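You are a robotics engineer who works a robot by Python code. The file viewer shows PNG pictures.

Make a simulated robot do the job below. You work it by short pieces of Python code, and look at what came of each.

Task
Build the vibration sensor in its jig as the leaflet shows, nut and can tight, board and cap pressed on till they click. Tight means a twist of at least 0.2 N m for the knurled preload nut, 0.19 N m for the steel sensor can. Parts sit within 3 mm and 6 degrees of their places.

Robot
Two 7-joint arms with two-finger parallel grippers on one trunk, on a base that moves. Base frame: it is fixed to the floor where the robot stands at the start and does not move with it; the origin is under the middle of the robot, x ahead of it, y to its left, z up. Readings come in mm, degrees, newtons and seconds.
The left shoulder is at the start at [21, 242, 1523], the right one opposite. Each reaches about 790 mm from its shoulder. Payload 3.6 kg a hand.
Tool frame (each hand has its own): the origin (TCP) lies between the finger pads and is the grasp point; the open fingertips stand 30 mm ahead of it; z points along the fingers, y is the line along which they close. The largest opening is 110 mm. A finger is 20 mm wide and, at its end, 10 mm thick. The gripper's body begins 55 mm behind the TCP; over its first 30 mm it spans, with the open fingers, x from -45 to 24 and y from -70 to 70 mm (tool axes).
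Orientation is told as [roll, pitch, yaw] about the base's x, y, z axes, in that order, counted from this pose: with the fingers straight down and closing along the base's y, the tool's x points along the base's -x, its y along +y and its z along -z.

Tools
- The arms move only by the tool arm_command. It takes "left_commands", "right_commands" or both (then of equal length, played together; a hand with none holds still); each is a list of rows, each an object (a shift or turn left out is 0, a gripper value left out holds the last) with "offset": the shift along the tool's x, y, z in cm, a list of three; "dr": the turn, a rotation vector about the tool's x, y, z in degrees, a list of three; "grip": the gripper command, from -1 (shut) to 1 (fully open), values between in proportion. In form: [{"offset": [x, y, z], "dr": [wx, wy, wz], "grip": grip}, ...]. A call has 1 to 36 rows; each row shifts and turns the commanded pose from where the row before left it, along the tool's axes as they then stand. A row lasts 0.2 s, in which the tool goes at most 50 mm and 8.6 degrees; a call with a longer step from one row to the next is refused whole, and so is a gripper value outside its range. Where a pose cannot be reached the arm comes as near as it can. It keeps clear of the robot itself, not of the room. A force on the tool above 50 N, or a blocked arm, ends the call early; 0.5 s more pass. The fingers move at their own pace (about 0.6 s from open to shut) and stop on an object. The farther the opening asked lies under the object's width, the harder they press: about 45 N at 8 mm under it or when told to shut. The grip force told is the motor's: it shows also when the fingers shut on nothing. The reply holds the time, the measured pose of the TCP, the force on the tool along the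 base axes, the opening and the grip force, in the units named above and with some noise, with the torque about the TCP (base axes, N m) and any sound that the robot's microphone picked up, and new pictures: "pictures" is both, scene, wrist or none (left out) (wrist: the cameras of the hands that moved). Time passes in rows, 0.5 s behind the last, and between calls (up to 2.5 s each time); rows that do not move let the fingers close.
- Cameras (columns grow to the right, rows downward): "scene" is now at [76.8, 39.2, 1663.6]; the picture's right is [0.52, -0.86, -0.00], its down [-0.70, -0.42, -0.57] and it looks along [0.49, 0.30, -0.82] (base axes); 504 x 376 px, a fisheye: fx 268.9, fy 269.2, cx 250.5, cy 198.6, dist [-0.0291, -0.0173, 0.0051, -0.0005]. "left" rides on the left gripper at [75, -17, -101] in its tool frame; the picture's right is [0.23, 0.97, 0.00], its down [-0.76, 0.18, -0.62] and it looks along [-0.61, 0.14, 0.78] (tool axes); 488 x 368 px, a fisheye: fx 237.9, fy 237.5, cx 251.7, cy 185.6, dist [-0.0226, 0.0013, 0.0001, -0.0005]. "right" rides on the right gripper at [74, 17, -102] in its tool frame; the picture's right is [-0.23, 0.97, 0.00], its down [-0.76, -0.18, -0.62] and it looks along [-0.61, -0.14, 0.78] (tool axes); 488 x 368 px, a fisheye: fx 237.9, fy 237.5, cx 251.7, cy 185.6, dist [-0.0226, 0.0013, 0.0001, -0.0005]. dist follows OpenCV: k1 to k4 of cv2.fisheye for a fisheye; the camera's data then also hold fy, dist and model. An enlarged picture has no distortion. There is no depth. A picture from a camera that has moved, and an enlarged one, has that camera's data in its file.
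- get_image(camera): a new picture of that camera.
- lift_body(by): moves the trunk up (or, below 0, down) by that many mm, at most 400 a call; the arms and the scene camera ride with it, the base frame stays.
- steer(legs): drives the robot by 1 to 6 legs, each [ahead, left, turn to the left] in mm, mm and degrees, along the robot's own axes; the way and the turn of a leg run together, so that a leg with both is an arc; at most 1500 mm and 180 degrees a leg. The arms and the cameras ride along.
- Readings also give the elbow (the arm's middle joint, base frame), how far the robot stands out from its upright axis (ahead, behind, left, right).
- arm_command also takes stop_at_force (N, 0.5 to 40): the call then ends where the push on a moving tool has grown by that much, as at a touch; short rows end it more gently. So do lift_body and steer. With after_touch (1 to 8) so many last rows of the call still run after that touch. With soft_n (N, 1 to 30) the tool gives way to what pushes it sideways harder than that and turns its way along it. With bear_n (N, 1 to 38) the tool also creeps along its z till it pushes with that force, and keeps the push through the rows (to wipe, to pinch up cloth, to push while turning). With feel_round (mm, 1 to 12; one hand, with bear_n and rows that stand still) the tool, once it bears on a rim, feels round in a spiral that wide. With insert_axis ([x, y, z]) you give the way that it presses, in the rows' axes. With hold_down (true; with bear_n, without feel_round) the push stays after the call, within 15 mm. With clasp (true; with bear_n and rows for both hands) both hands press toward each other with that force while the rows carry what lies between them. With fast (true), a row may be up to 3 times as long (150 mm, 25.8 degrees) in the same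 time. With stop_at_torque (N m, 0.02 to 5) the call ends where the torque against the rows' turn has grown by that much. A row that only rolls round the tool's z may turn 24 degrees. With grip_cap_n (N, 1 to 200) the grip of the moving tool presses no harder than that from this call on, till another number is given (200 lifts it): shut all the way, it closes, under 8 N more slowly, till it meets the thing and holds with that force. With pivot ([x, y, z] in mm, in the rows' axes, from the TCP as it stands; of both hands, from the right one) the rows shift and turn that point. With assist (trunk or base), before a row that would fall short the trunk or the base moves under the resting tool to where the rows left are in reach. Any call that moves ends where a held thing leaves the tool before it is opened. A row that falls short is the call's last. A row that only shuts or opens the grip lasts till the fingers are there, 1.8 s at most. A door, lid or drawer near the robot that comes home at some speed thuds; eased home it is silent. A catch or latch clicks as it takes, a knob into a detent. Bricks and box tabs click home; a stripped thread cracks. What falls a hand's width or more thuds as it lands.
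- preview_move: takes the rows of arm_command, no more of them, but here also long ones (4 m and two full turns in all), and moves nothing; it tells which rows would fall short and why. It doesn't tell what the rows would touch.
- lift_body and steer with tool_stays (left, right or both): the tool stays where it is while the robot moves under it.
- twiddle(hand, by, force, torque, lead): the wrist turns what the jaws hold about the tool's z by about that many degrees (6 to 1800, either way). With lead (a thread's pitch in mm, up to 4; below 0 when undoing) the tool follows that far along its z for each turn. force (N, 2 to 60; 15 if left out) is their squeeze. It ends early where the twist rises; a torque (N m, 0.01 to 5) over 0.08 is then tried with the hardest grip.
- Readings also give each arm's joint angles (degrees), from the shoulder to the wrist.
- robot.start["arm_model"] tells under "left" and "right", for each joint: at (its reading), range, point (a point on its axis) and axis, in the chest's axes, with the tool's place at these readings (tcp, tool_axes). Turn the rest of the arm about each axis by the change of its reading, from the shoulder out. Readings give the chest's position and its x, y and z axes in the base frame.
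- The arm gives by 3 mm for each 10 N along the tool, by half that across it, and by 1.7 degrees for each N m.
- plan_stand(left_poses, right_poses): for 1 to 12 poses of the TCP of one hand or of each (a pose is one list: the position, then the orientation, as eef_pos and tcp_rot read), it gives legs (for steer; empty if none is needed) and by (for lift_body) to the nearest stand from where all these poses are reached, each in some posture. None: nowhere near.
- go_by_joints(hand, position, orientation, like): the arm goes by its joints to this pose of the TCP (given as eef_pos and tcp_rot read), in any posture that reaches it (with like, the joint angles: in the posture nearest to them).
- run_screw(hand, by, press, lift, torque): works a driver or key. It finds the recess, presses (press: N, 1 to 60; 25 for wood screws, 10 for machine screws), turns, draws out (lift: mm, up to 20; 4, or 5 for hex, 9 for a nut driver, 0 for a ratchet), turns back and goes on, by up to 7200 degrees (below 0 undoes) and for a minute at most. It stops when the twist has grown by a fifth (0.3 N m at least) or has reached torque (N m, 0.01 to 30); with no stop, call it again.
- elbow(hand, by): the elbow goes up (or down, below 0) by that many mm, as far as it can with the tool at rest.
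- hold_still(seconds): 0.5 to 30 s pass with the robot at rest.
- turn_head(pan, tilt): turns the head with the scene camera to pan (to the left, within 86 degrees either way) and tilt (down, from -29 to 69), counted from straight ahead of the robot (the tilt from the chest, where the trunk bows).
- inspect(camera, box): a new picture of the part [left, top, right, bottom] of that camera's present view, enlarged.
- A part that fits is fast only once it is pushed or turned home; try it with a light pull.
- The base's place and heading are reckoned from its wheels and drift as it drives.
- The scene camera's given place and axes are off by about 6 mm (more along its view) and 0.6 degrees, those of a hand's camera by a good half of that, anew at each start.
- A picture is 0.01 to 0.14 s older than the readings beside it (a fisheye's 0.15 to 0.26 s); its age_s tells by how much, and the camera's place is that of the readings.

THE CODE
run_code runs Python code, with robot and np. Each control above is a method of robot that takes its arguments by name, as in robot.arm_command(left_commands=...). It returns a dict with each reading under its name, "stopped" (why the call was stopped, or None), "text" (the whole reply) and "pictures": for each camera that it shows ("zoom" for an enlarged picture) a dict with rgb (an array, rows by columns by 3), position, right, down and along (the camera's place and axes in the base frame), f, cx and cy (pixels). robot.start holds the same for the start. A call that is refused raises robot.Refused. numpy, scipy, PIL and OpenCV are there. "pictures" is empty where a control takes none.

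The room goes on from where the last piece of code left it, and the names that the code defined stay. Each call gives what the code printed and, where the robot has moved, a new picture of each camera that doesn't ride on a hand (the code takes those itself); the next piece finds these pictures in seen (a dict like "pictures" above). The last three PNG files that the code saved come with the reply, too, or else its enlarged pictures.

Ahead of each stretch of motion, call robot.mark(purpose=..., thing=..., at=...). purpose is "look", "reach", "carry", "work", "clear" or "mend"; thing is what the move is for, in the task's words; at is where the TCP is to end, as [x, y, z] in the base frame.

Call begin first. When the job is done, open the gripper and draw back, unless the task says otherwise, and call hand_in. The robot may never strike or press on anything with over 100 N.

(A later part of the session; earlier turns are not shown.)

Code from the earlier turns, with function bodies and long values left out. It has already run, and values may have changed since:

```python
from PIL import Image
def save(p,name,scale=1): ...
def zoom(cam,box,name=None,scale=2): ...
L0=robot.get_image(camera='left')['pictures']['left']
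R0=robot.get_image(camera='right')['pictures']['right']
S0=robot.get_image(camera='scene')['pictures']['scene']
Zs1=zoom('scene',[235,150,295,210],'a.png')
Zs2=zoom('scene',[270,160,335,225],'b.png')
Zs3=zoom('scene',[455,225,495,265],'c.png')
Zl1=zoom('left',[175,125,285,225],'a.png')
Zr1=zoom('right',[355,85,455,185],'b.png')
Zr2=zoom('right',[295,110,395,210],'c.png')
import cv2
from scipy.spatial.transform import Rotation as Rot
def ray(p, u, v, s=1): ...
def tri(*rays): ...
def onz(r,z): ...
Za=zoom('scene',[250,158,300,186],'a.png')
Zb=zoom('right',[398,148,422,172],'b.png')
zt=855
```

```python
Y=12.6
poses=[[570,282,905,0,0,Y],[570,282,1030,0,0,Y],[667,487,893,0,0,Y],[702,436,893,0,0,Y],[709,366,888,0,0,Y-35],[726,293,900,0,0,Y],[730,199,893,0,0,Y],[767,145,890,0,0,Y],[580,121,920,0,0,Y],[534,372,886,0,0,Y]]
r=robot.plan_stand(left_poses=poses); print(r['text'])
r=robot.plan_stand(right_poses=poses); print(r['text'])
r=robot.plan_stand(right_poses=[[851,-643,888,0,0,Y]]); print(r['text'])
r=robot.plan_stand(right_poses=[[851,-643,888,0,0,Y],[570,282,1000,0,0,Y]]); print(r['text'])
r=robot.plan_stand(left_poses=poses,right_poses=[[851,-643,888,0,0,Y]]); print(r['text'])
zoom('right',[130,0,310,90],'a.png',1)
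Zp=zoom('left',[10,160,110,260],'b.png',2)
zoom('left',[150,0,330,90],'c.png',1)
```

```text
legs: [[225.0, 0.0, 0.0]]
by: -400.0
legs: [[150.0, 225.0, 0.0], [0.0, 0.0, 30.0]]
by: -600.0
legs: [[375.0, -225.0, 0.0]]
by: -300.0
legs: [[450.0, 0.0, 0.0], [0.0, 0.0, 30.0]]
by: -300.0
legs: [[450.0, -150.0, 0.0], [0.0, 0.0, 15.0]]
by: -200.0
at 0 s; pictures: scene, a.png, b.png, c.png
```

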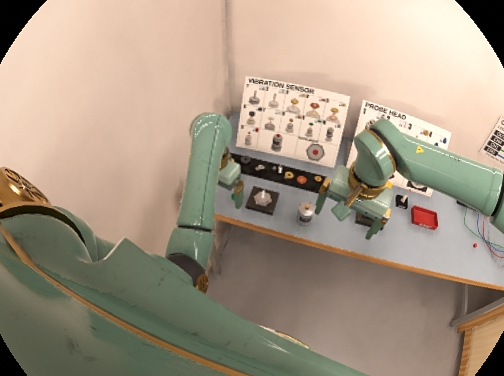

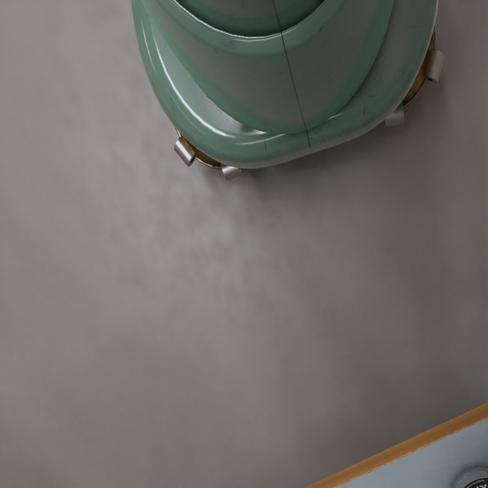

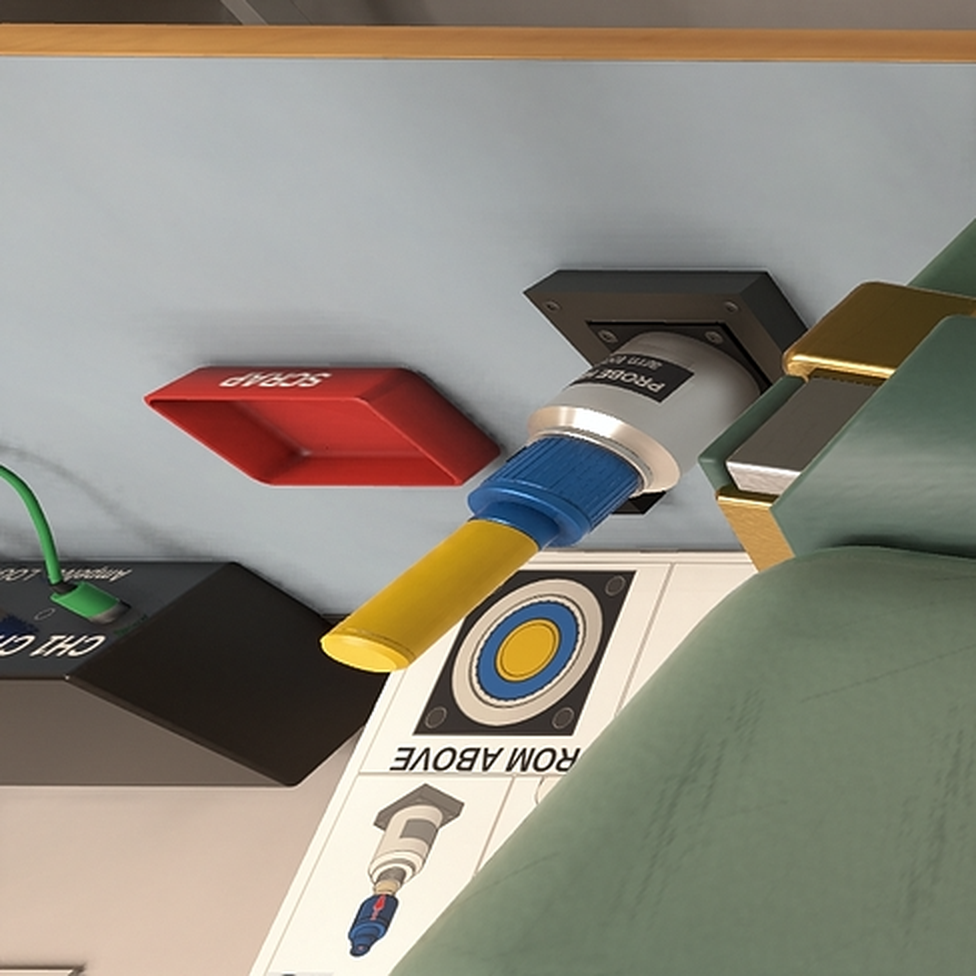

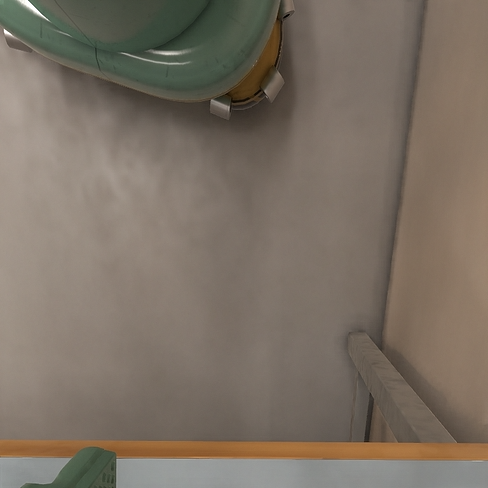

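```python
from scipy.optimize import least_squares
AM=robot.start['arm_model']
R0M=np.diag([-1.,1,-1])
def Rof(rpy): return Rot.from_euler('xyz',rpy,degrees=True).as_matrix()@R0M
def rpyof(R): return Rot.from_matrix(R@R0M).as_euler('xyz',degrees=True)
def fk(hand,q):
    m=AM[hand]; R=np.eye(3); t=np.zeros(3); pts=[]
    for i in range(7):
        p=np.array(m['point'][i]); a=np.array(m['axis'][i]); a=a/np.linalg.norm(a)
        pts.append(R@p+t)
        Ri=Rot.from_rotvec(a*np.radians(q[i]-m['at'][i])).as_matrix()
        t=R@(p-Ri@p)+t; R=R@Ri
    return R@np.array(m['tcp'])+t, R@np.array(m['tool_axes']).T, pts
def ik(hand,p,R,q0,w=0.02):
    m=AM[hand]; lo=np.array(m['range'])[:,0]+3; hi=np.array(m['range'])[:,1]-3
    def f(q):
        P,Rr,_=fk(hand,q)
        return np.r_[P-p, 300*Rot.from_matrix(Rr@R.T).as_rotvec(), w*(q-q0)]
    s=least_squares(f,np.clip(q0,lo+.01,hi-.01),bounds=(lo,hi))
    return s.x,np.linalg.norm(s.fun[:6])
A_=np.array([np.cos(np.radians(Y)),np.sin(np.radians(Y)),0]); L_=np.array([-A_[1],A_[0],0])
def bench(p): return np.array([p@A_,p@L_,p[2]])
c=(onz(ray(Zp,524,293,2),869)+onz(ray(Zp,745,294,2),869))/2
print('probe jig front mid',bench(c), np.linalg.norm(onz(ray(Zp,524,293,2),869)-onz(ray(Zp,745,294,2),869)))
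for z in (1000,1030,1060,1090): print(z,bench(onz(ray(Zp,362,655,2),z)))
def test(a,l,hd,dz,poses,hand='left'):
    C=a*A_+l*L_+np.array([0,0,1523+dz]); Rc=Rot.from_euler('z',hd,degrees=True).as_matrix()
    q=np.array(AM[hand]['at'])
    for P in poses:
        q,e=ik(hand,Rc.T@(np.array(P[:3])-C),Rc.T@Rof(P[3:]),q)
        el=Rc@fk(hand,q)[2][3]+C
        print(P,np.round(q),round(e,1),'elbow',np.round(bench(el)))
test(280,-100,Y,-230,poses)
print()
test(300,-150,Y,-200,poses)
```

```text
probe jig front mid [ 635.65 -252.84  869.  ] 113.6749368520896
1000 [ 757.23 -354.15 1000.  ]
1030 [ 704.86 -275.9  1030.  ]
1060 [ 652.49 -197.64 1060.  ]
1090 [ 600.12 -119.39 1090.  ]
[570, 282, 905, 0, 0, 12.6] [   7.  -20.   17.  114.   39. -151.   37.] 0.0 elbow [ 365.   43. 1003.]
[570, 282, 1030, 0, 0, 12.6] [  10.  -20.   13.  124.   44. -161.   44.] 77.9 elbow [ 381.   41. 1008.]
[667, 487, 893, 0, 0, 12.6] [  34.   14.   17.   65.   46. -126.   23.] 0.0 elbow [ 489.  223. 1058.]
[702, 436, 893, 0, 0, 12.6] [  36.    8.   14.   64.   42. -125.   28.] 0.0 elbow [ 503.  193. 1060.]
[709, 366, 888, 0, 0, -22.4] [  31.    6.    4.   71.   49. -129.    6.] 0.0 elbow [ 486.  174. 1043.]
[726, 293, 900, 0, 0, 12.6] [  32.   -9.   10.   74.   35. -132.   41.] 0.0 elbow [ 488.  100. 1046.]
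[730, 199, 893, 0, 0, 12.6] [  29.  -17.    3.   74.   30. -129.   48.] 0.0 elbow [ 469.   52. 1045.]
[767, 145, 890, 0, 0, 12.6] [  36.  -19.   -2.   59.   26. -119.   52.] 0.0 elbow [ 498.   39. 1074.]
[580, 121, 920, 0, 0, 12.6] [  -0.  -20.  -15.  114.   49. -161.   76.] 0.0 elbow [ 326.   28. 1002.]
[534, 372, 886, 0, 0, 12.6] [   1.    6.   15.  111.   69. -151.   51.] 0.0 elbow [335. 184. 985.]

[570, 282, 905, 0, 0, 12.6] [   3.  -12.   21.  113.   43. -144.   31.] 0.0 elbow [ 364.   35. 1018.]
[570, 282, 1030, 0, 0, 12.6] [  12.  -20.   25.  124.   43. -161.   33.] 55.9 elbow [ 408.   -4. 1038.]
[667, 487, 893, 0, 0, 12.6] [  33.   17.   23.   58.   39. -116.   11.] 0.0 elbow [ 502.  193. 1090.]
[702, 436, 893, 0, 0, 12.6] [  34.   11.   20.   59.   37. -117.   16.] 0.0 elbow [ 513.  161. 1087.]
[709, 366, 888, 0, 0, -22.4] [  28.    8.   11.   70.   44. -122.   -6.] 0.0 elbow [ 490.  138. 1064.]
[726, 293, 900, 0, 0, 12.6] [  28.   -7.   17.   75.   30. -126.   30.] 0.0 elbow [ 492.   61. 1063.]
[730, 199, 893, 0, 0, 12.6] [  24.  -16.   11.   79.   24. -124.   37.] 0.0 elbow [ 468.   10. 1060.]
[767, 145, 890, 0, 0, 12.6] [  30.  -19.    6.   66.   20. -117.   42.] 0.0 elbow [ 491.   -5. 1080.]
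[580, 121, 920, 0, 0, 12.6] [  -7.  -20.   -6.  118.   36. -145.   54.] 0.0 elbow [ 314.  -18. 1030.]
[534, 372, 886, 0, 0, 12.6] [  -1.    7.   24.  106.   59. -138.   31.] 0.0 elbow [ 341.  139. 1014.]
at 0 s; pictures: none, as the robot has not moved
```

```python
Zt=zoom('right',[90,0,410,16],'a.png',2)
print({k:v for k,v in Zt.items() if k in('f','cx','cy')})
print(onz(ray(Zt,400,0,2),855))
print([onz(ray(S0,u,v,2),855) for u,v in [(450,628),(570,668),(700,722),(780,750)]])
poses2=[[570,282,905,0,0,Y],[570,282,1010,0,0,Y],[570,282,1050,0,0,Y],[667,487,893,0,0,Y],[702,436,893,0,0,Y],[709,366,888,0,0,Y-35],[726,293,900,0,0,Y],[730,199,893,0,0,Y],[767,145,890,0,0,Y],[580,121,940,0,0,Y],[534,372,886,0,0,Y]]
test(310,-150,Y,-150,poses2); print()
test(320,-170,Y,-160,poses2)
```

```text
{'f': 211.1, 'cx': 248.2, 'cy': 452.7}
[102.57  28.35 855.  ]
[array([161.01, 180.44, 855.  ]), array([198.29,  -4.52, 855.  ]), array([ 207.96, -228.35,  855.  ]), array([ 212.32, -386.2 ,  855.  ])]
[570, 282, 905, 0, 0, 12.6] [  -2.   -7.   17.  107.   40. -128.   28.] 0.0 elbow [ 344.   64. 1061.]
[570, 282, 1010, 0, 0, 12.6] [   8.  -20.   27.  122.   47. -161.   34.] 6.8 elbow [ 398.   -3. 1082.]
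[570, 282, 1050, 0, 0, 12.6] [   9.  -20.   25.  125.   45. -161.   34.] 36.3 elbow [ 401.   -4. 1083.]
[667, 487, 893, 0, 0, 12.6] [  31.   18.   20.   50.   37. -103.    5.] 0.0 elbow [ 504.  200. 1137.]
[702, 436, 893, 0, 0, 12.6] [  32.   13.   17.   52.   34. -104.   11.] 0.0 elbow [ 515.  169. 1132.]
[709, 366, 888, 0, 0, -22.4] [  26.    9.    8.   63.   40. -109.  -11.] 0.0 elbow [ 490.  145. 1109.]
[726, 293, 900, 0, 0, 12.6] [  25.   -5.   15.   69.   27. -114.   26.] 0.0 elbow [ 488.   73. 1104.]
[730, 199, 893, 0, 0, 12.6] [  21.  -13.    9.   72.   21. -113.   33.] 0.0 elbow [ 467.   23. 1100.]
[767, 145, 890, 0, 0, 12.6] [  28.  -16.    4.   59.   17. -106.   38.] 0.0 elbow [ 495.    6. 1122.]
[580, 121, 940, 0, 0, 12.6] [ -10.  -20.   -5.  115.   28. -133.   45.] 0.0 elbow [ 307.  -18. 1080.]
[534, 372, 886, 0, 0, 12.6] [  -5.    7.   22.  100.   50. -121.   22.] 0.0 elbow [ 332.  143. 1064.]

[570, 282, 905, 0, 0, 12.6] [  -3.   -7.   20.  109.   43. -132.   26.] 0.0 elbow [ 352.   46. 1051.]
[570, 282, 1010, 0, 0, 12.6] [   9.  -20.   31.  123.   46. -161.   29.] 13.9 elbow [ 413.  -21. 1073.]
[570, 282, 1050, 0, 0, 12.6] [  11.  -20.   30.  126.   44. -161.   28.] 43.2 elbow [ 419.  -22. 1075.]
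[667, 487, 893, 0, 0, 12.6] [  31.   19.   24.   52.   36. -106.    3.] 0.0 elbow [ 511.  184. 1126.]
[702, 436, 893, 0, 0, 12.6] [  31.   13.   22.   55.   33. -107.    9.] 0.0 elbow [ 520.  152. 1120.]
[709, 366, 888, 0, 0, -22.4] [  24.    9.   12.   66.   40. -113.  -13.] 0.0 elbow [ 493.  127. 1096.]
[726, 293, 900, 0, 0, 12.6] [  24.   -6.   19.   74.   27. -117.   23.] 0.0 elbow [ 493.   51. 1091.]
[730, 199, 893, 0, 0, 12.6] [  20.  -15.   13.   78.   21. -116.   30.] 0.0 elbow [ 469.   -1. 1087.]
[767, 145, 890, 0, 0, 12.6] [  25.  -18.    8.   67.   16. -110.   35.] 0.0 elbow [ 492.  -18. 1105.]
[580, 121, 940, 0, 0, 12.6] [ -11.  -20.   -3.  119.   31. -137.   44.] 0.0 elbow [ 311.  -36. 1070.]
[534, 372, 886, 0, 0, 12.6] [  -5.    8.   25.  101.   53. -124.   20.] 0.0 elbow [ 339.  128. 1055.]
at 0 s; pictures: a.png
```

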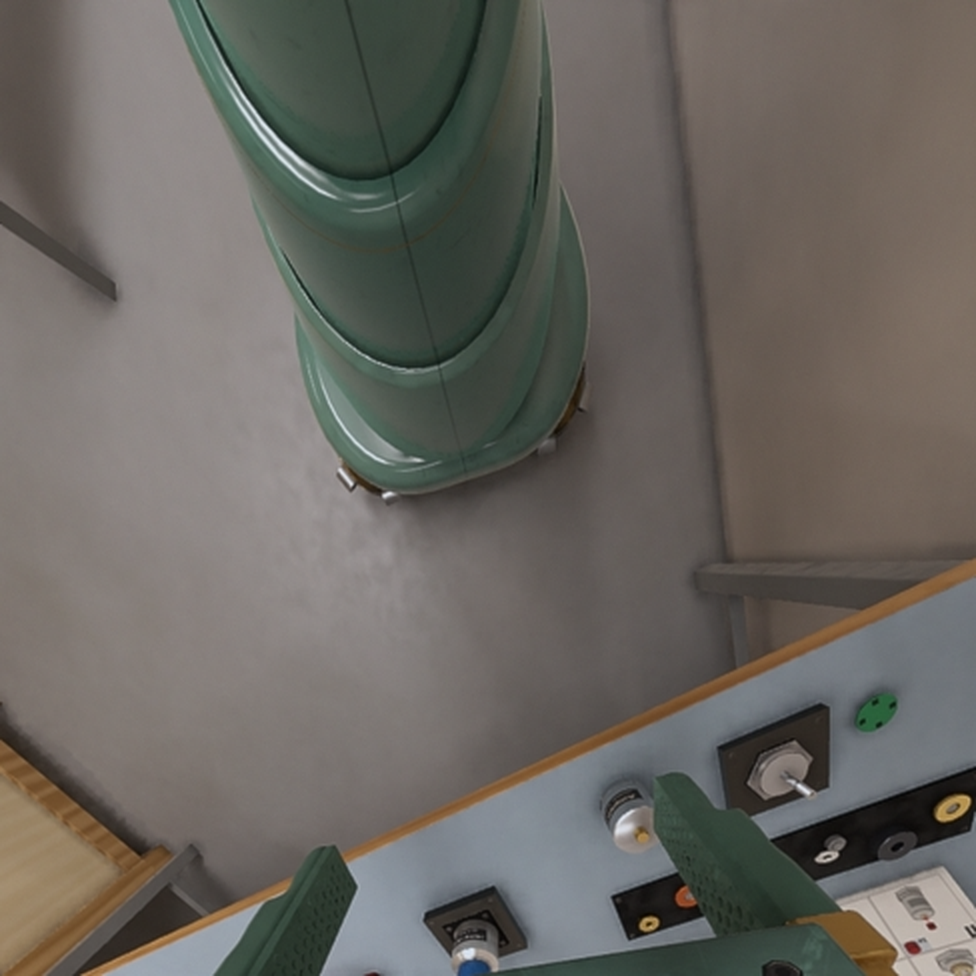

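```python
F1=zoom('left',[140,105,185,150],'a.png',2); F2=zoom('left',[318,142,363,187],'b.png',2)
for p in (F1,F2): print({k:v for k,v in p.items() if k!='rgb'})
ST=dict(robot.start)
def upd(r):
    for k,v in r.items():
        if k not in('pictures',): ST[k]=v
    return r
def pose(hand): return np.array(ST[hand+'_eef_pos'],float), Rof(ST[hand+'_tcp_rot'])
def gval(w): return float(np.clip(w/55.-1,-1,1))
def rows_from(p0,R0,Ps,Rs,gs=None):
    rows=[]
    for i,(p,R) in enumerate(zip(Ps,Rs)):
        row={'offset':[float(x) for x in R0.T@(p-p0)/10],'dr':[float(x) for x in Rot.from_matrix(R0.T@R).as_rotvec(degrees=True)]}
        if gs is not None and gs[i] is not None: row['grip']=gs[i]
        rows.append(row); p0,R0=p,R
    return rows
def curve(pts,rad):
    pts=[np.array(p,float) for p in pts]; out=[pts[0]]
    for i in range(1,len(pts)-1):
        a,b,c=pts[i-1],pts[i],pts[i+1]
        r1=min(rad,np.linalg.norm(a-b)*.5); r2=min(rad,np.linalg.norm(c-b)*.5)
        s=b+(a-b)/np.linalg.norm(a-b)*r1; e=b+(c-b)/np.linalg.norm(c-b)*r2
        for t in np.linspace(0,1,12): out.append((1-t)**2*s+2*t*(1-t)*b+t*t*e)
    out.append(pts[-1]); out=np.array(out)
    return out,np.r_[0,np.cumsum(np.linalg.norm(np.diff(out,axis=0),axis=1))]
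def plan(hand,pts,R1=None,width=None,v=30,rad=25,rs=(0,1),gat=0.0,start=None,nmin=2):
    # v: peak mm a row; rs: part of the way over which the hand turns
    p0,R0=start if start is not None else pose(hand)
    if R1 is None: R1=R0
    C,s=curve([p0]+list(pts),rad); rv=Rot.from_matrix(R0.T@R1).as_rotvec()
    for n in range(nmin,37):
        t=np.arange(1,n+1)/n; u=0.5-0.5*np.cos(np.pi*t)
        Ps=np.stack([np.interp(u*s[-1],s,C[:,k]) for k in range(3)],1)
        w=np.clip((t-rs[0])/(rs[1]-rs[0]),0,1); w=0.5*w+0.5*(0.5-0.5*np.cos(np.pi*w))
        if np.diff(np.r_[0,u]).max()*s[-1]<=v and np.diff(np.r_[0,w]).max()*np.degrees(np.linalg.norm(rv))<=8.3: break
    Rs=[R0@Rot.from_rotvec(rv*x).as_matrix() for x in w]
    gs=None if width is None else [gval(width) if x>=gat else None for x in t]
    return rows_from(p0,R0,Ps,Rs,gs)
def show(r,hand='left'):
    print('t',r.get('time_s'),'stopped:',r['stopped'],'| pos',r[hand+'_eef_pos'],'rot',r[hand+'_tcp_rot'],'F',r[hand+'_force'],'M',r[hand+'_moment'],'w',r[hand+'_grip_width'],'ff',r[hand+'_finger_force'])
    print('   q',r[hand+'_joint angles'],'elbow',np.round(bench(np.array(r[hand+'_elbow']))),'chest',r['chest position'])
    extra=[l for l in r['text'].split('\n') if l.split(':')[0] not in robot.start]
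    if extra: print('   ',extra)
rowsR=plan('right',[[330,-330,1218]],v=45)
print(len(rowsR)); print(robot.preview_move(right_commands=rowsR)['text'])
```

```text
{'position': array([ 314.,  298., 1221.]), 'right': array([-0.23,  0.97, -0.  ]), 'down': array([0.76, 0.18, 0.62]), 'along': array([ 0.61,  0.14, -0.78]), 'f': 1820.5, 'cx': 996.2, 'cy': 737.9, 'age_s': 0.2}
{'position': array([ 314.,  298., 1221.]), 'right': array([-0.23,  0.97, -0.  ]), 'down': array([0.76, 0.18, 0.62]), 'along': array([ 0.61,  0.14, -0.78]), 'f': 1820.5, 'cx': -486.1, 'cy': 422.2, 'age_s': 0.2}
12
every row is in reach
at 0 s; pictures: scene, a.png, b.png
```

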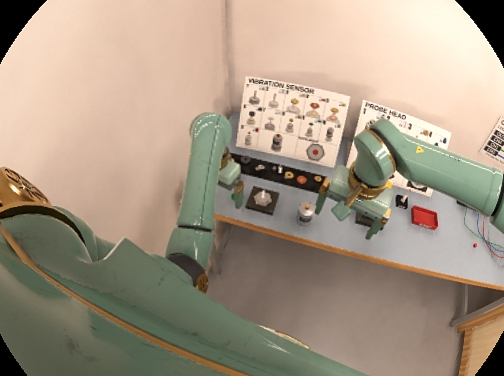

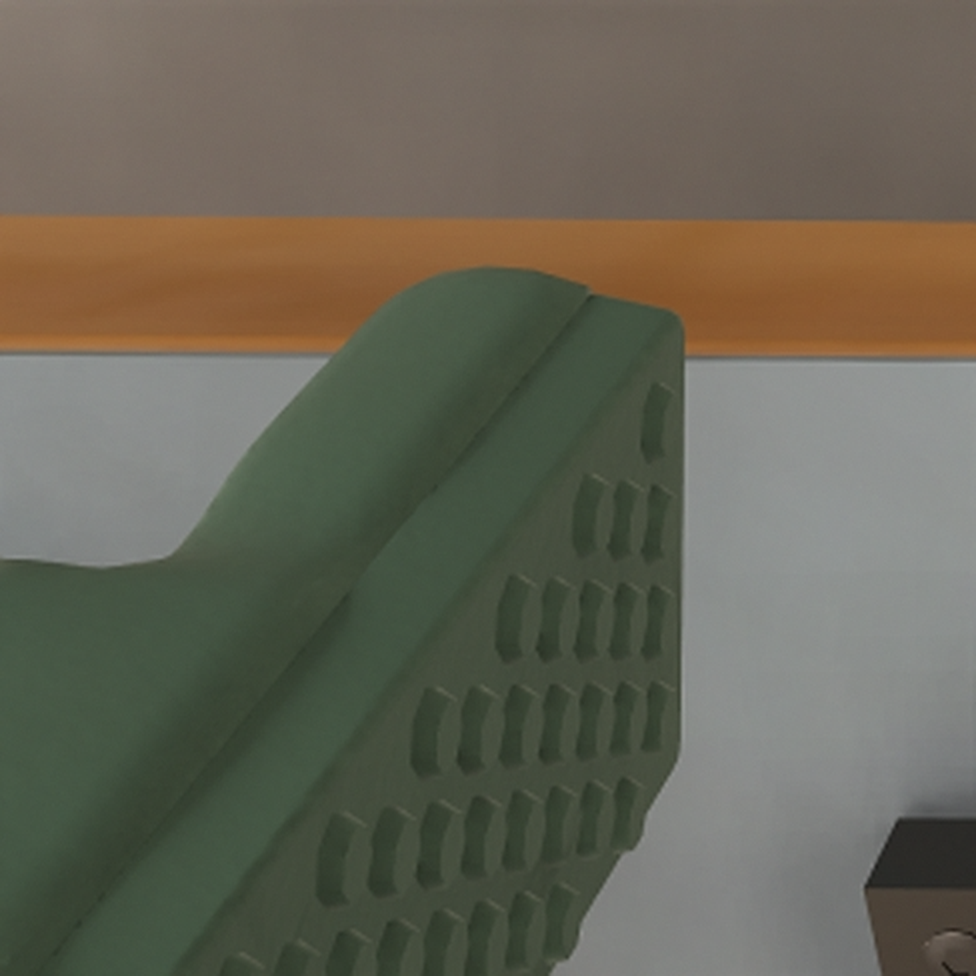

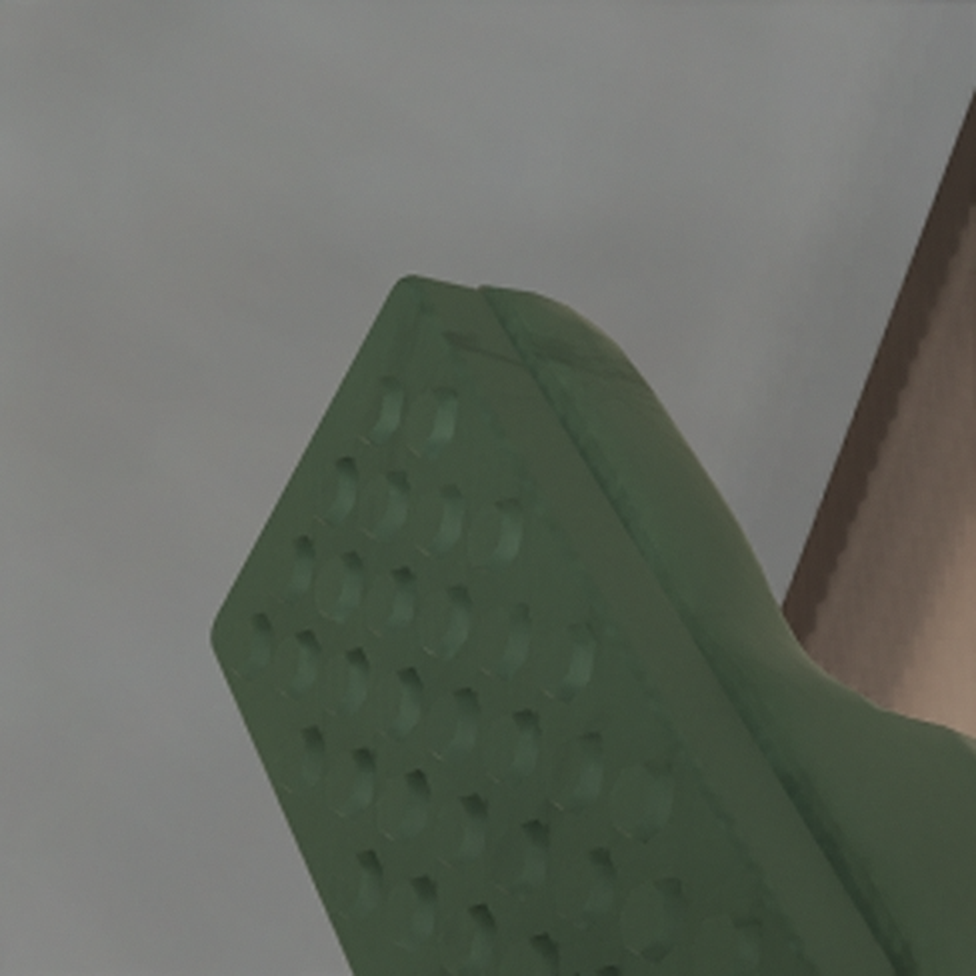

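```python
robot.mark(purpose='reach',thing='sleeve: make room and step up to the bench',at=[330,-330,1218])
r=upd(robot.arm_command(right_commands=rowsR)); show(r,'right')
S1z=zoom('scene',[235,140,345,240],'a.png',2)
robot.mark(purpose='reach',thing='sleeve',at=[646,314,1119])
r=upd(robot.steer(legs=[[324,-114,12.8]])); print(r['text'])
L1=robot.get_image(camera='left')['pictures']['left']; save(L1,'b.png',2)
```

```text
t 2.9 stopped: None | pos [329.3, -329.0, 1217.4] rot [0.1, 0.0, 0.0] F [-0.5, 0.9, 0.2] M [0.02, -0.02, 0.03] w 109.9 ff 0.2
   q [97.7, 70.2, -122.5, 122.5, -124.6, 79.5, -148.6] elbow [  31. -547. 1526.] chest [1.8, -0.9, 1523.1]
    ["right joints allow a turn about the tool's z of: [330.0, -30.0]"]
time_s: 8.0
left_eef_pos: [639.3, 318.7, 1121.0]
left_tcp_rot: [0.1, 0.0, 12.8]
left_force: [0.5, 0.0, 0.7]
left_moment: [0.02, -0.03, -0.03]
left_grip_width: 109.8
left_finger_force: 0.1
left_joint angles: [14.3, -3.4, 16.6, 100.0, 52.1, -147.6, 41.4]
left_elbow: [400.9, 177.8, 1227.6]
right_eef_pos: [725.4, -324.2, 1218.3]
right_tcp_rot: [-0.1, 0.0, 12.8]
right_force: [-0.3, 0.4, 0.1]
right_moment: [-0.01, 0.05, -0.02]
right_grip_width: 109.9
right_finger_force: 0.1
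right_joint angles: [97.8, 70.1, -122.5, 122.4, -124.6, 79.6, -148.7]
right_elbow: [595.6, -556.8, 1522.8]
trunk travel left (down, up): [-636.0, 127.0]
robot x, y, heading: [330.6, -74.2, 12.9]
stands out: [447.0, 299.0, 386.0, 599.0]
chest position: [332.7, -74.2, 1522.1]
chest axes: [[0.9749, 0.2225, -0.0039], [-0.2225, 0.9749, -0.0001], [0.0037, 0.001, 1.0]]
head pan, tilt: [31.2, 55.1]
at 8 s; pictures: scene, a.png, b.png
```

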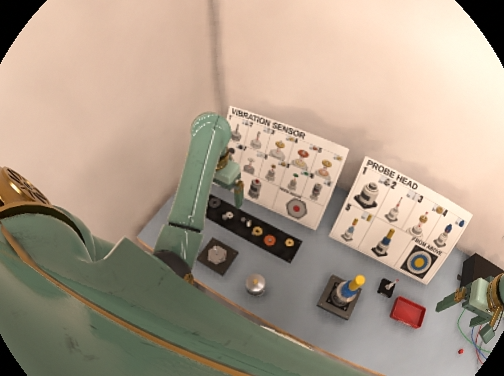

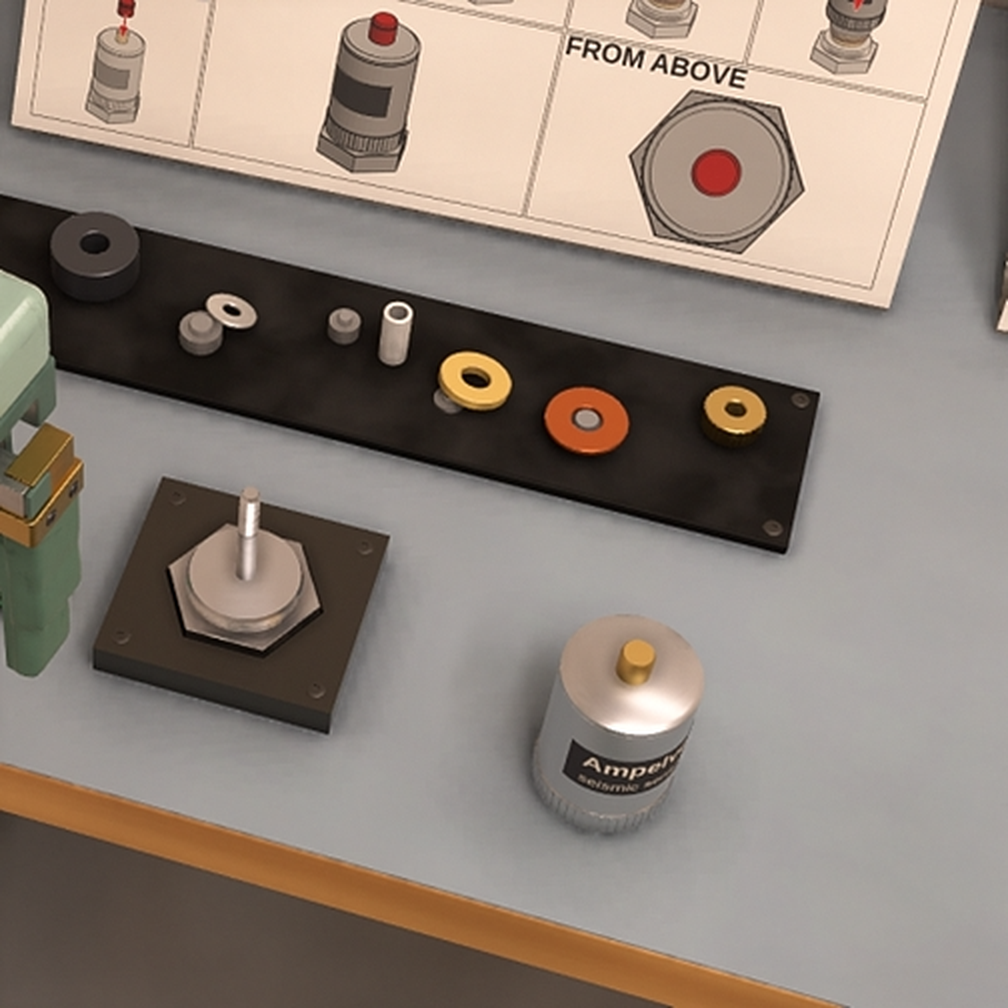

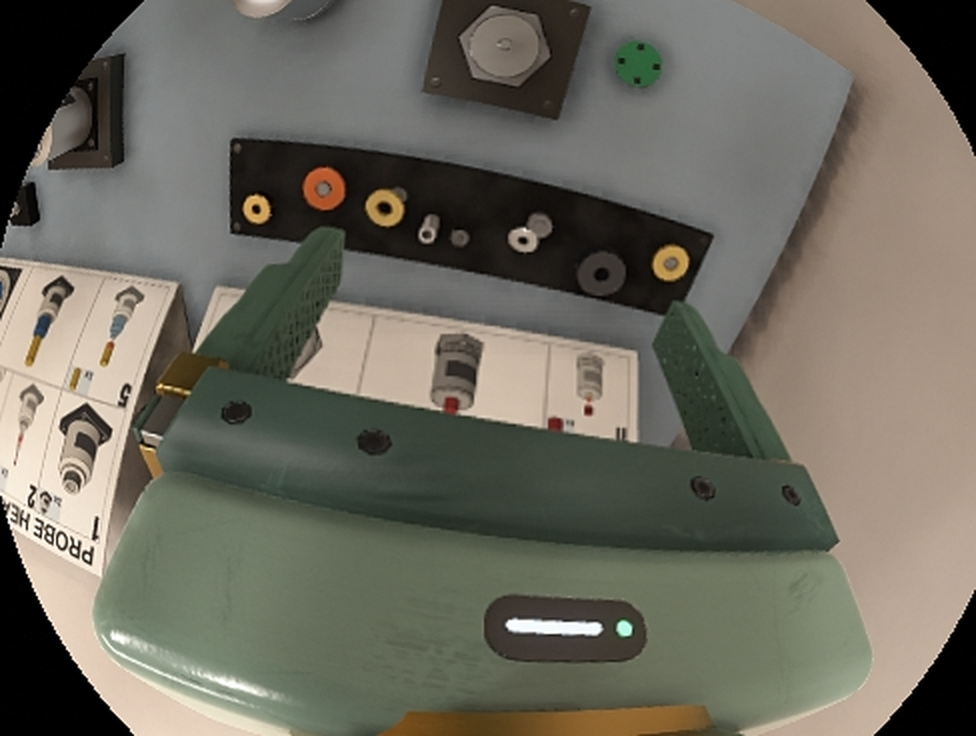

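```python
def proj(p,X):
    X=np.atleast_2d(X).astype(float); d=X-np.array(p['position'])
    c=np.stack([d@np.array(p[k]) for k in('right','down','along')],1)
    if p.get('model')=='fisheye':
        r=np.hypot(c[:,0],c[:,1]); th=np.arctan2(r,c[:,2]); k=p['dist']
        td=th*(1+k[0]*th**2+k[1]*th**4+k[2]*th**6+k[3]*th**8)
        return np.stack([p['cx']+p['f']*td*c[:,0]/r,p['cy']+p['fy']*td*c[:,1]/r],1)
    return np.stack([p['cx']+p['f']*c[:,0]/c[:,2],p['cy']+p['f']*c[:,1]/c[:,2]],1)
def zat(cam,X,half=12,name=None,scale=2,full=None):
    p=full if full is not None else robot.get_image(camera=cam)['pictures'][cam]
    u,v=proj(p,X)[0]; H,W=p['rgb'].shape[:2]
    return zoom(cam,[u-half,v-half,u+half,v+half],name,scale)
for i in range(3):
    r=robot.get_image(camera='left'); p=r['pictures']['left']; print(p['position'],[list(p[k]) for k in('right','down','along')], r.get('left_eef_pos'))
print(r['text'])
PT={'stud':[570,282,900],'board':[534,372,864],'ringB':[667,487,869],'mass':[702,436,877],'washer':[706,369,864],'sleeve':[726,295,875],'ringA':[726,252,869],'orange':[730,199,869],'nut':[767,145,871],'can':[580,121,920]}
V1={}
for k,X in PT.items():
    try: V1[k]=zat('left',X,40 if k in('stud','can') else 14,full=L1); print(k,V1[k]['f'],V1[k]['cx'],V1[k]['cy'])
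    except Exception as e: print(k,e)
def sheet(ps,name,cols=2,scale=1):
    h,w=ps[0]['rgb'].shape[:2]; rows=(len(ps)+cols-1)//cols
    im=Image.new('RGB',(w*cols,h*rows))
    for i,p in enumerate(ps): im.paste(Image.fromarray(p['rgb'].astype(np.uint8)),((i%cols)*w,(i//cols)*h))
    if scale!=1: im=im.resize((int(im.width*scale),int(im.height*scale)),Image.LANCZOS)
    im.save(name)
sheet([V1[k] for k in('washer','sleeve','ringA','orange')],'a.png')
sheet([V1[k] for k in('nut','mass','ringB','board')],'b.png')
if 'stud' in V1: save(V1['stud'],'c.png',2)
```

```text
[ 569.9  286.4 1221.6] [[np.float64(-0.4381), np.float64(0.899), np.float64(-0.0003)], [np.float64(0.7031), np.float64(0.3428), np.float64(0.623)], [np.float64(0.5602), np.float64(0.2727), np.float64(-0.7822)]] None
[ 569.9  286.4 1221.6] [[np.float64(-0.4381), np.float64(0.899), np.float64(-0.0003)], [np.float64(0.7031), np.float64(0.3428), np.float64(0.623)], [np.float64(0.5602), np.float64(0.2727), np.float64(-0.7822)]] None
[ 569.9  286.4 1221.6] [[np.float64(-0.4381), np.float64(0.899), np.float64(-0.0003)], [np.float64(0.7031), np.float64(0.3428), np.float64(0.623)], [np.float64(0.5602), np.float64(0.2727), np.float64(-0.7822)]] None
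taken
stud -13.854506963568156 is not a number from 0 to 368
board 1820.5 -363.6 1667.7
ringB 1820.5 -414.0 638.8
mass 1820.5 -122.7 580.3
washer 1820.5 172.1 721.7
sleeve 1820.5 552.9 768.4
ringA 1820.5 758.8 875.7
orange 1820.5 1043.4 981.9
nut 1820.5 1377.9 928.0
can -42.820160638224905 is not a number from 0 to 368
at 8 s; pictures: a.png, b.png
```

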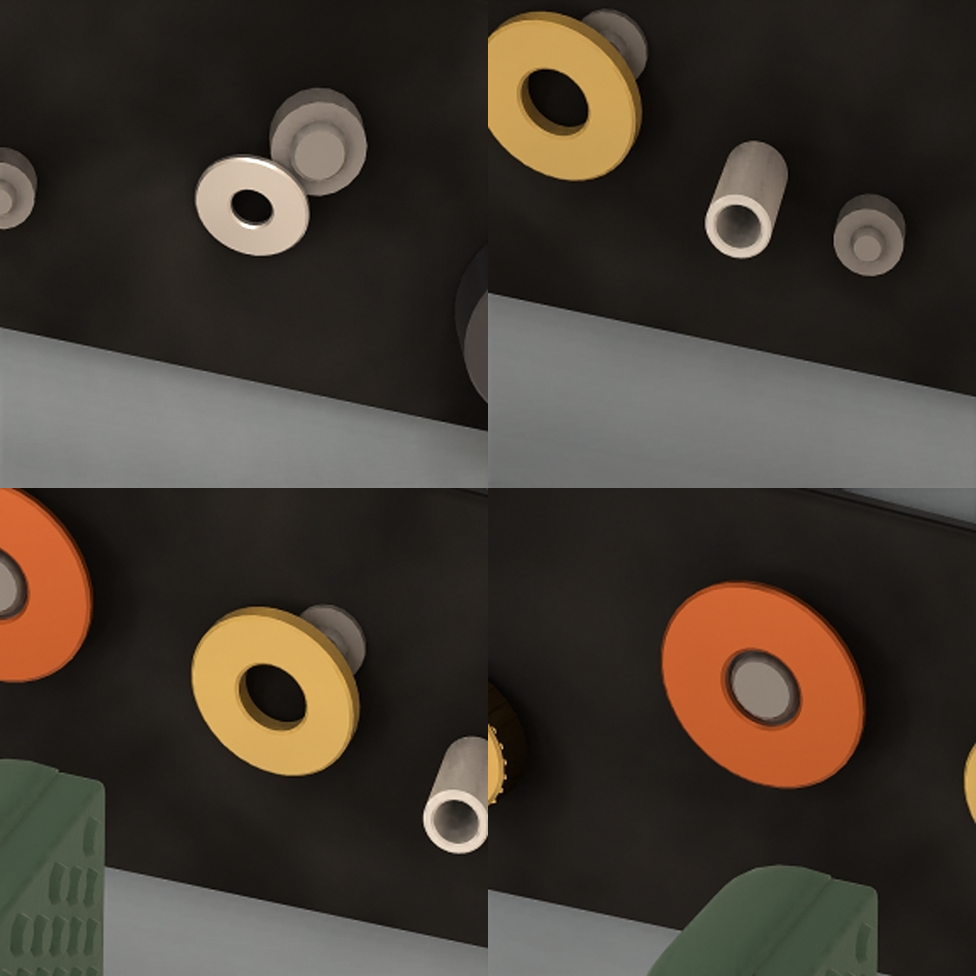

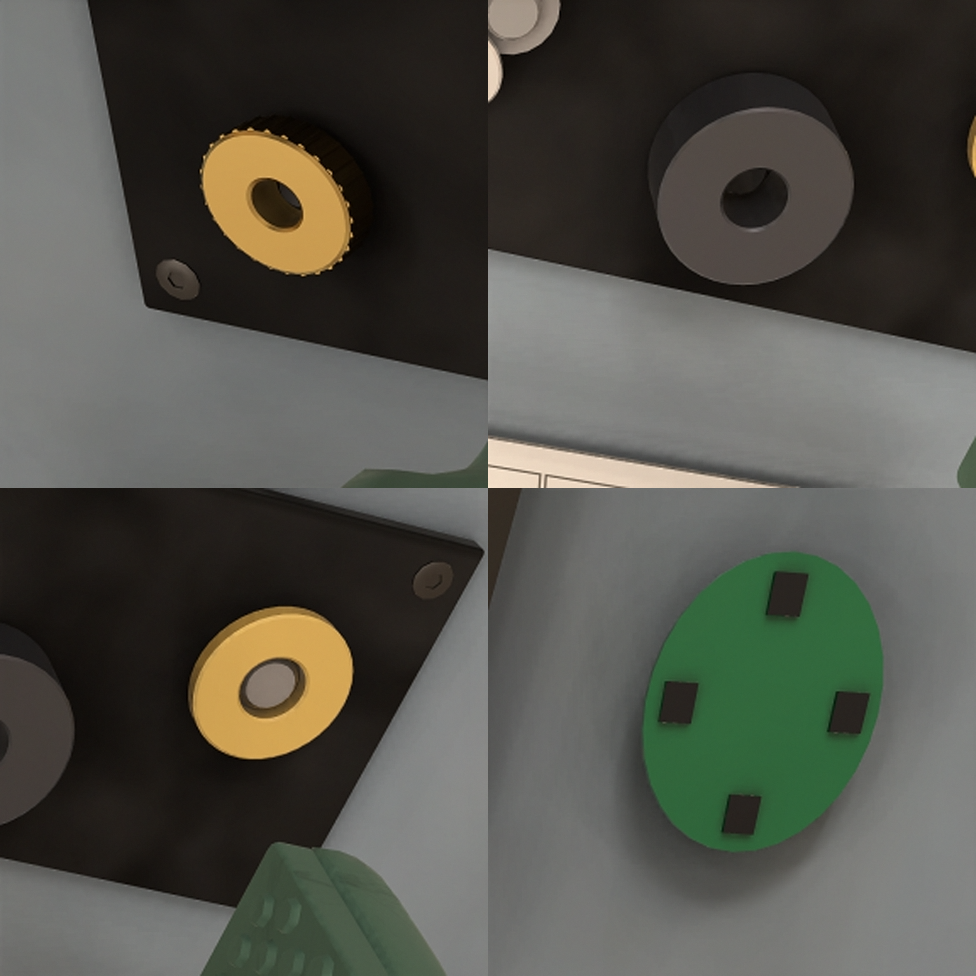

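```python
def zat(cam,X,half=12,name=None,scale=2,full=None):
    p=full if full is not None else robot.get_image(camera=cam)['pictures'][cam]
    u,v=proj(p,X)[0]; H,W=p['rgb'].shape[:2]
    u=np.clip(u,5,W-5); v=np.clip(v,5,H-5)
    hu=min(half,u,W-u); hv=min(half,v,H-v)
    return zoom(cam,[u-hu,v-hv,u+hu,v+hv],name,scale)
PT['stud']=[570,282,935]
PT['jigFL']=[603,340,869]; PT['jigFR']=[625,243,869]
for k,(u,v) in {'stripNR':(232,140),'stripNL':(712,236)}.items(): PT[k]=list(onz(ray(L1,u,v,2),859))
for k in('stud','jigFL','jigFR','stripNR','stripNL','can'): V1[k]=zat('left',PT[k],12,full=L1)
V1['jig']=zat('left',[570,282,870],42,full=L1)
sheet([V1[k] for k in('stud','jigFL','jigFR','jig')],'a.png')
sheet([V1[k] for k in('stripNR','stripNL')],'b.png')
S1=robot.get_image(camera='scene')['pictures']['scene']
VS1={k:zat('scene',PT[k],14,full=S1) for k in('stud','sleeve','can','nut')}
R1=robot.get_image(camera='right')['pictures']['right']; save(R1,'c.png',2)
robot.mark(purpose='reach',thing='sleeve',at=[639,319,981])
r=upd(robot.lift_body(by=-140)); show(r)
```

```text
t 10.3 stopped: None | pos [639.9, 318.3, 981.1] rot [0.1, 0.0, 12.8] F [-0.6, 0.6, 0.0] M [-0.01, 0.03, 0.0] w 109.8 ff 0.0
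   q [14.5, -4.3, 17.4, 102.3, 52.4, -149.0, 41.4] elbow [ 432.   83. 1081.] chest [340.7, -72.9, 1382.4]
at 10 s; pictures: scene, a.png, b.png, c.png
```

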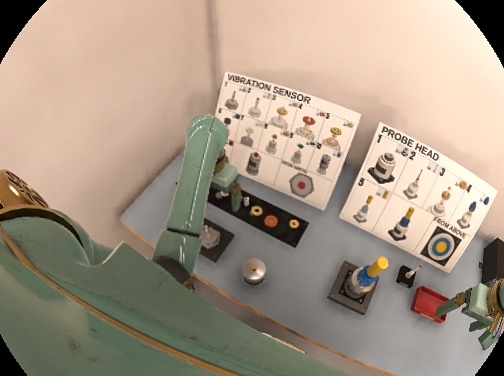

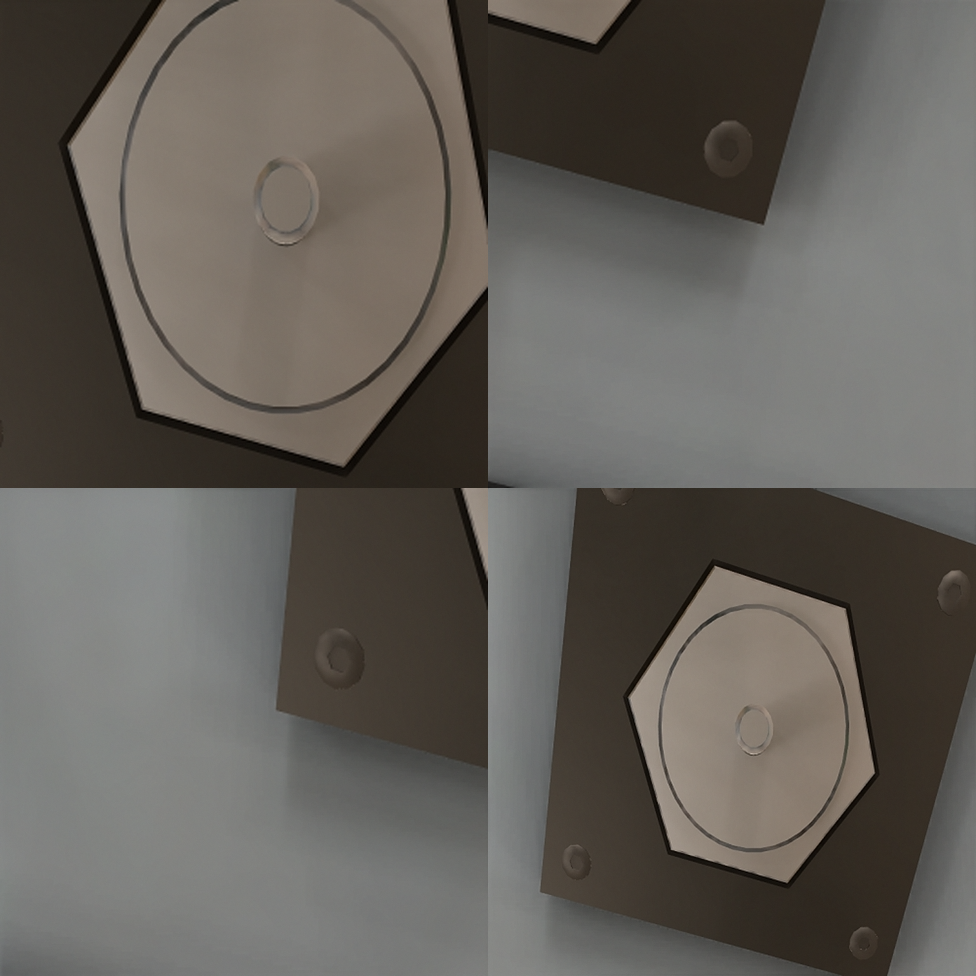

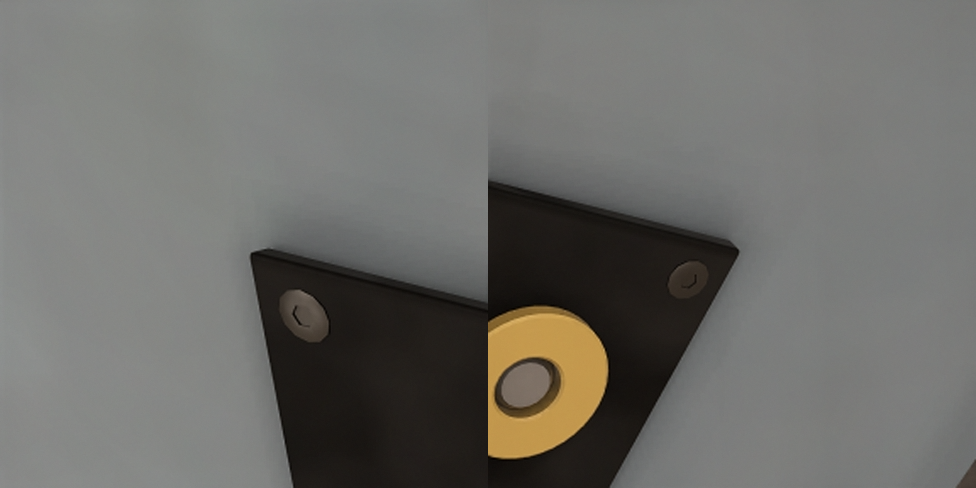

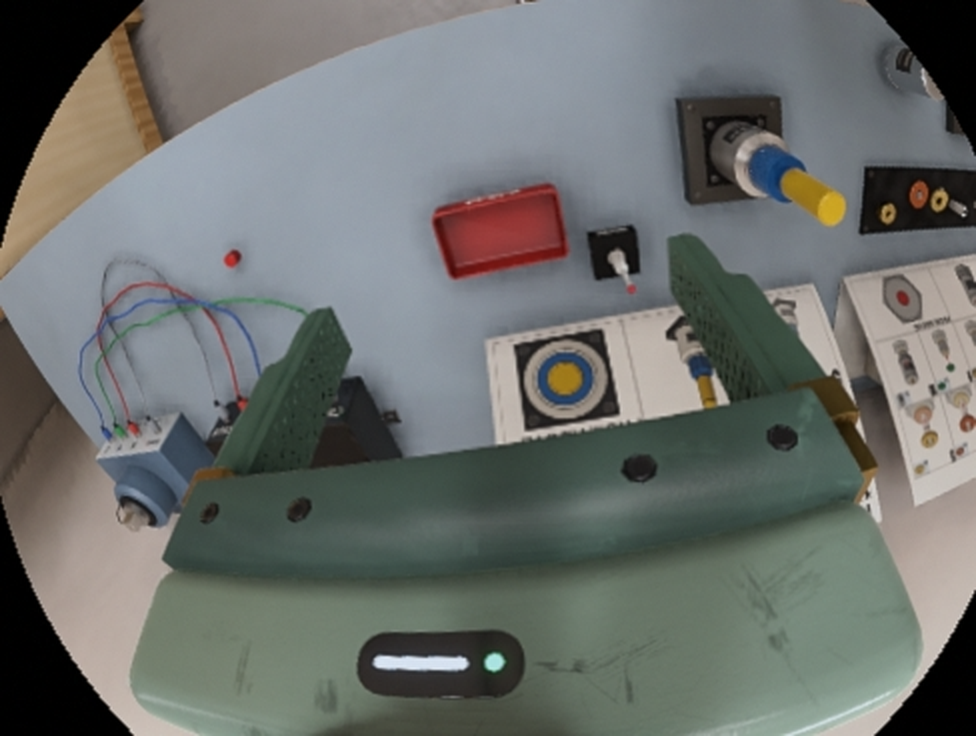

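```python
L2=robot.get_image(camera='left')['pictures']['left']; print(L2['position'],L2['right'].tolist(),L2['down'].tolist())
V2={k:zat('left',PT[k],12,full=L2) for k in PT if k!='can'}
V2['jig']=zat('left',[570,282,870],60,full=L2)
sheet([V2[k] for k in('washer','sleeve','ringA','orange')],'a.png')
sheet([V2[k] for k in('nut','mass','ringB','board')],'b.png')
sheet([V2[k] for k in('stud','jigFL','jigFR','jig','stripNR','stripNL')],'c.png')
```

```text
[ 569.8  284.5 1080.9] [-0.4393, 0.8984, -0.0008] [0.7024, 0.3439, 0.6232]
at 10 s; pictures: a.png, b.png, c.png
```

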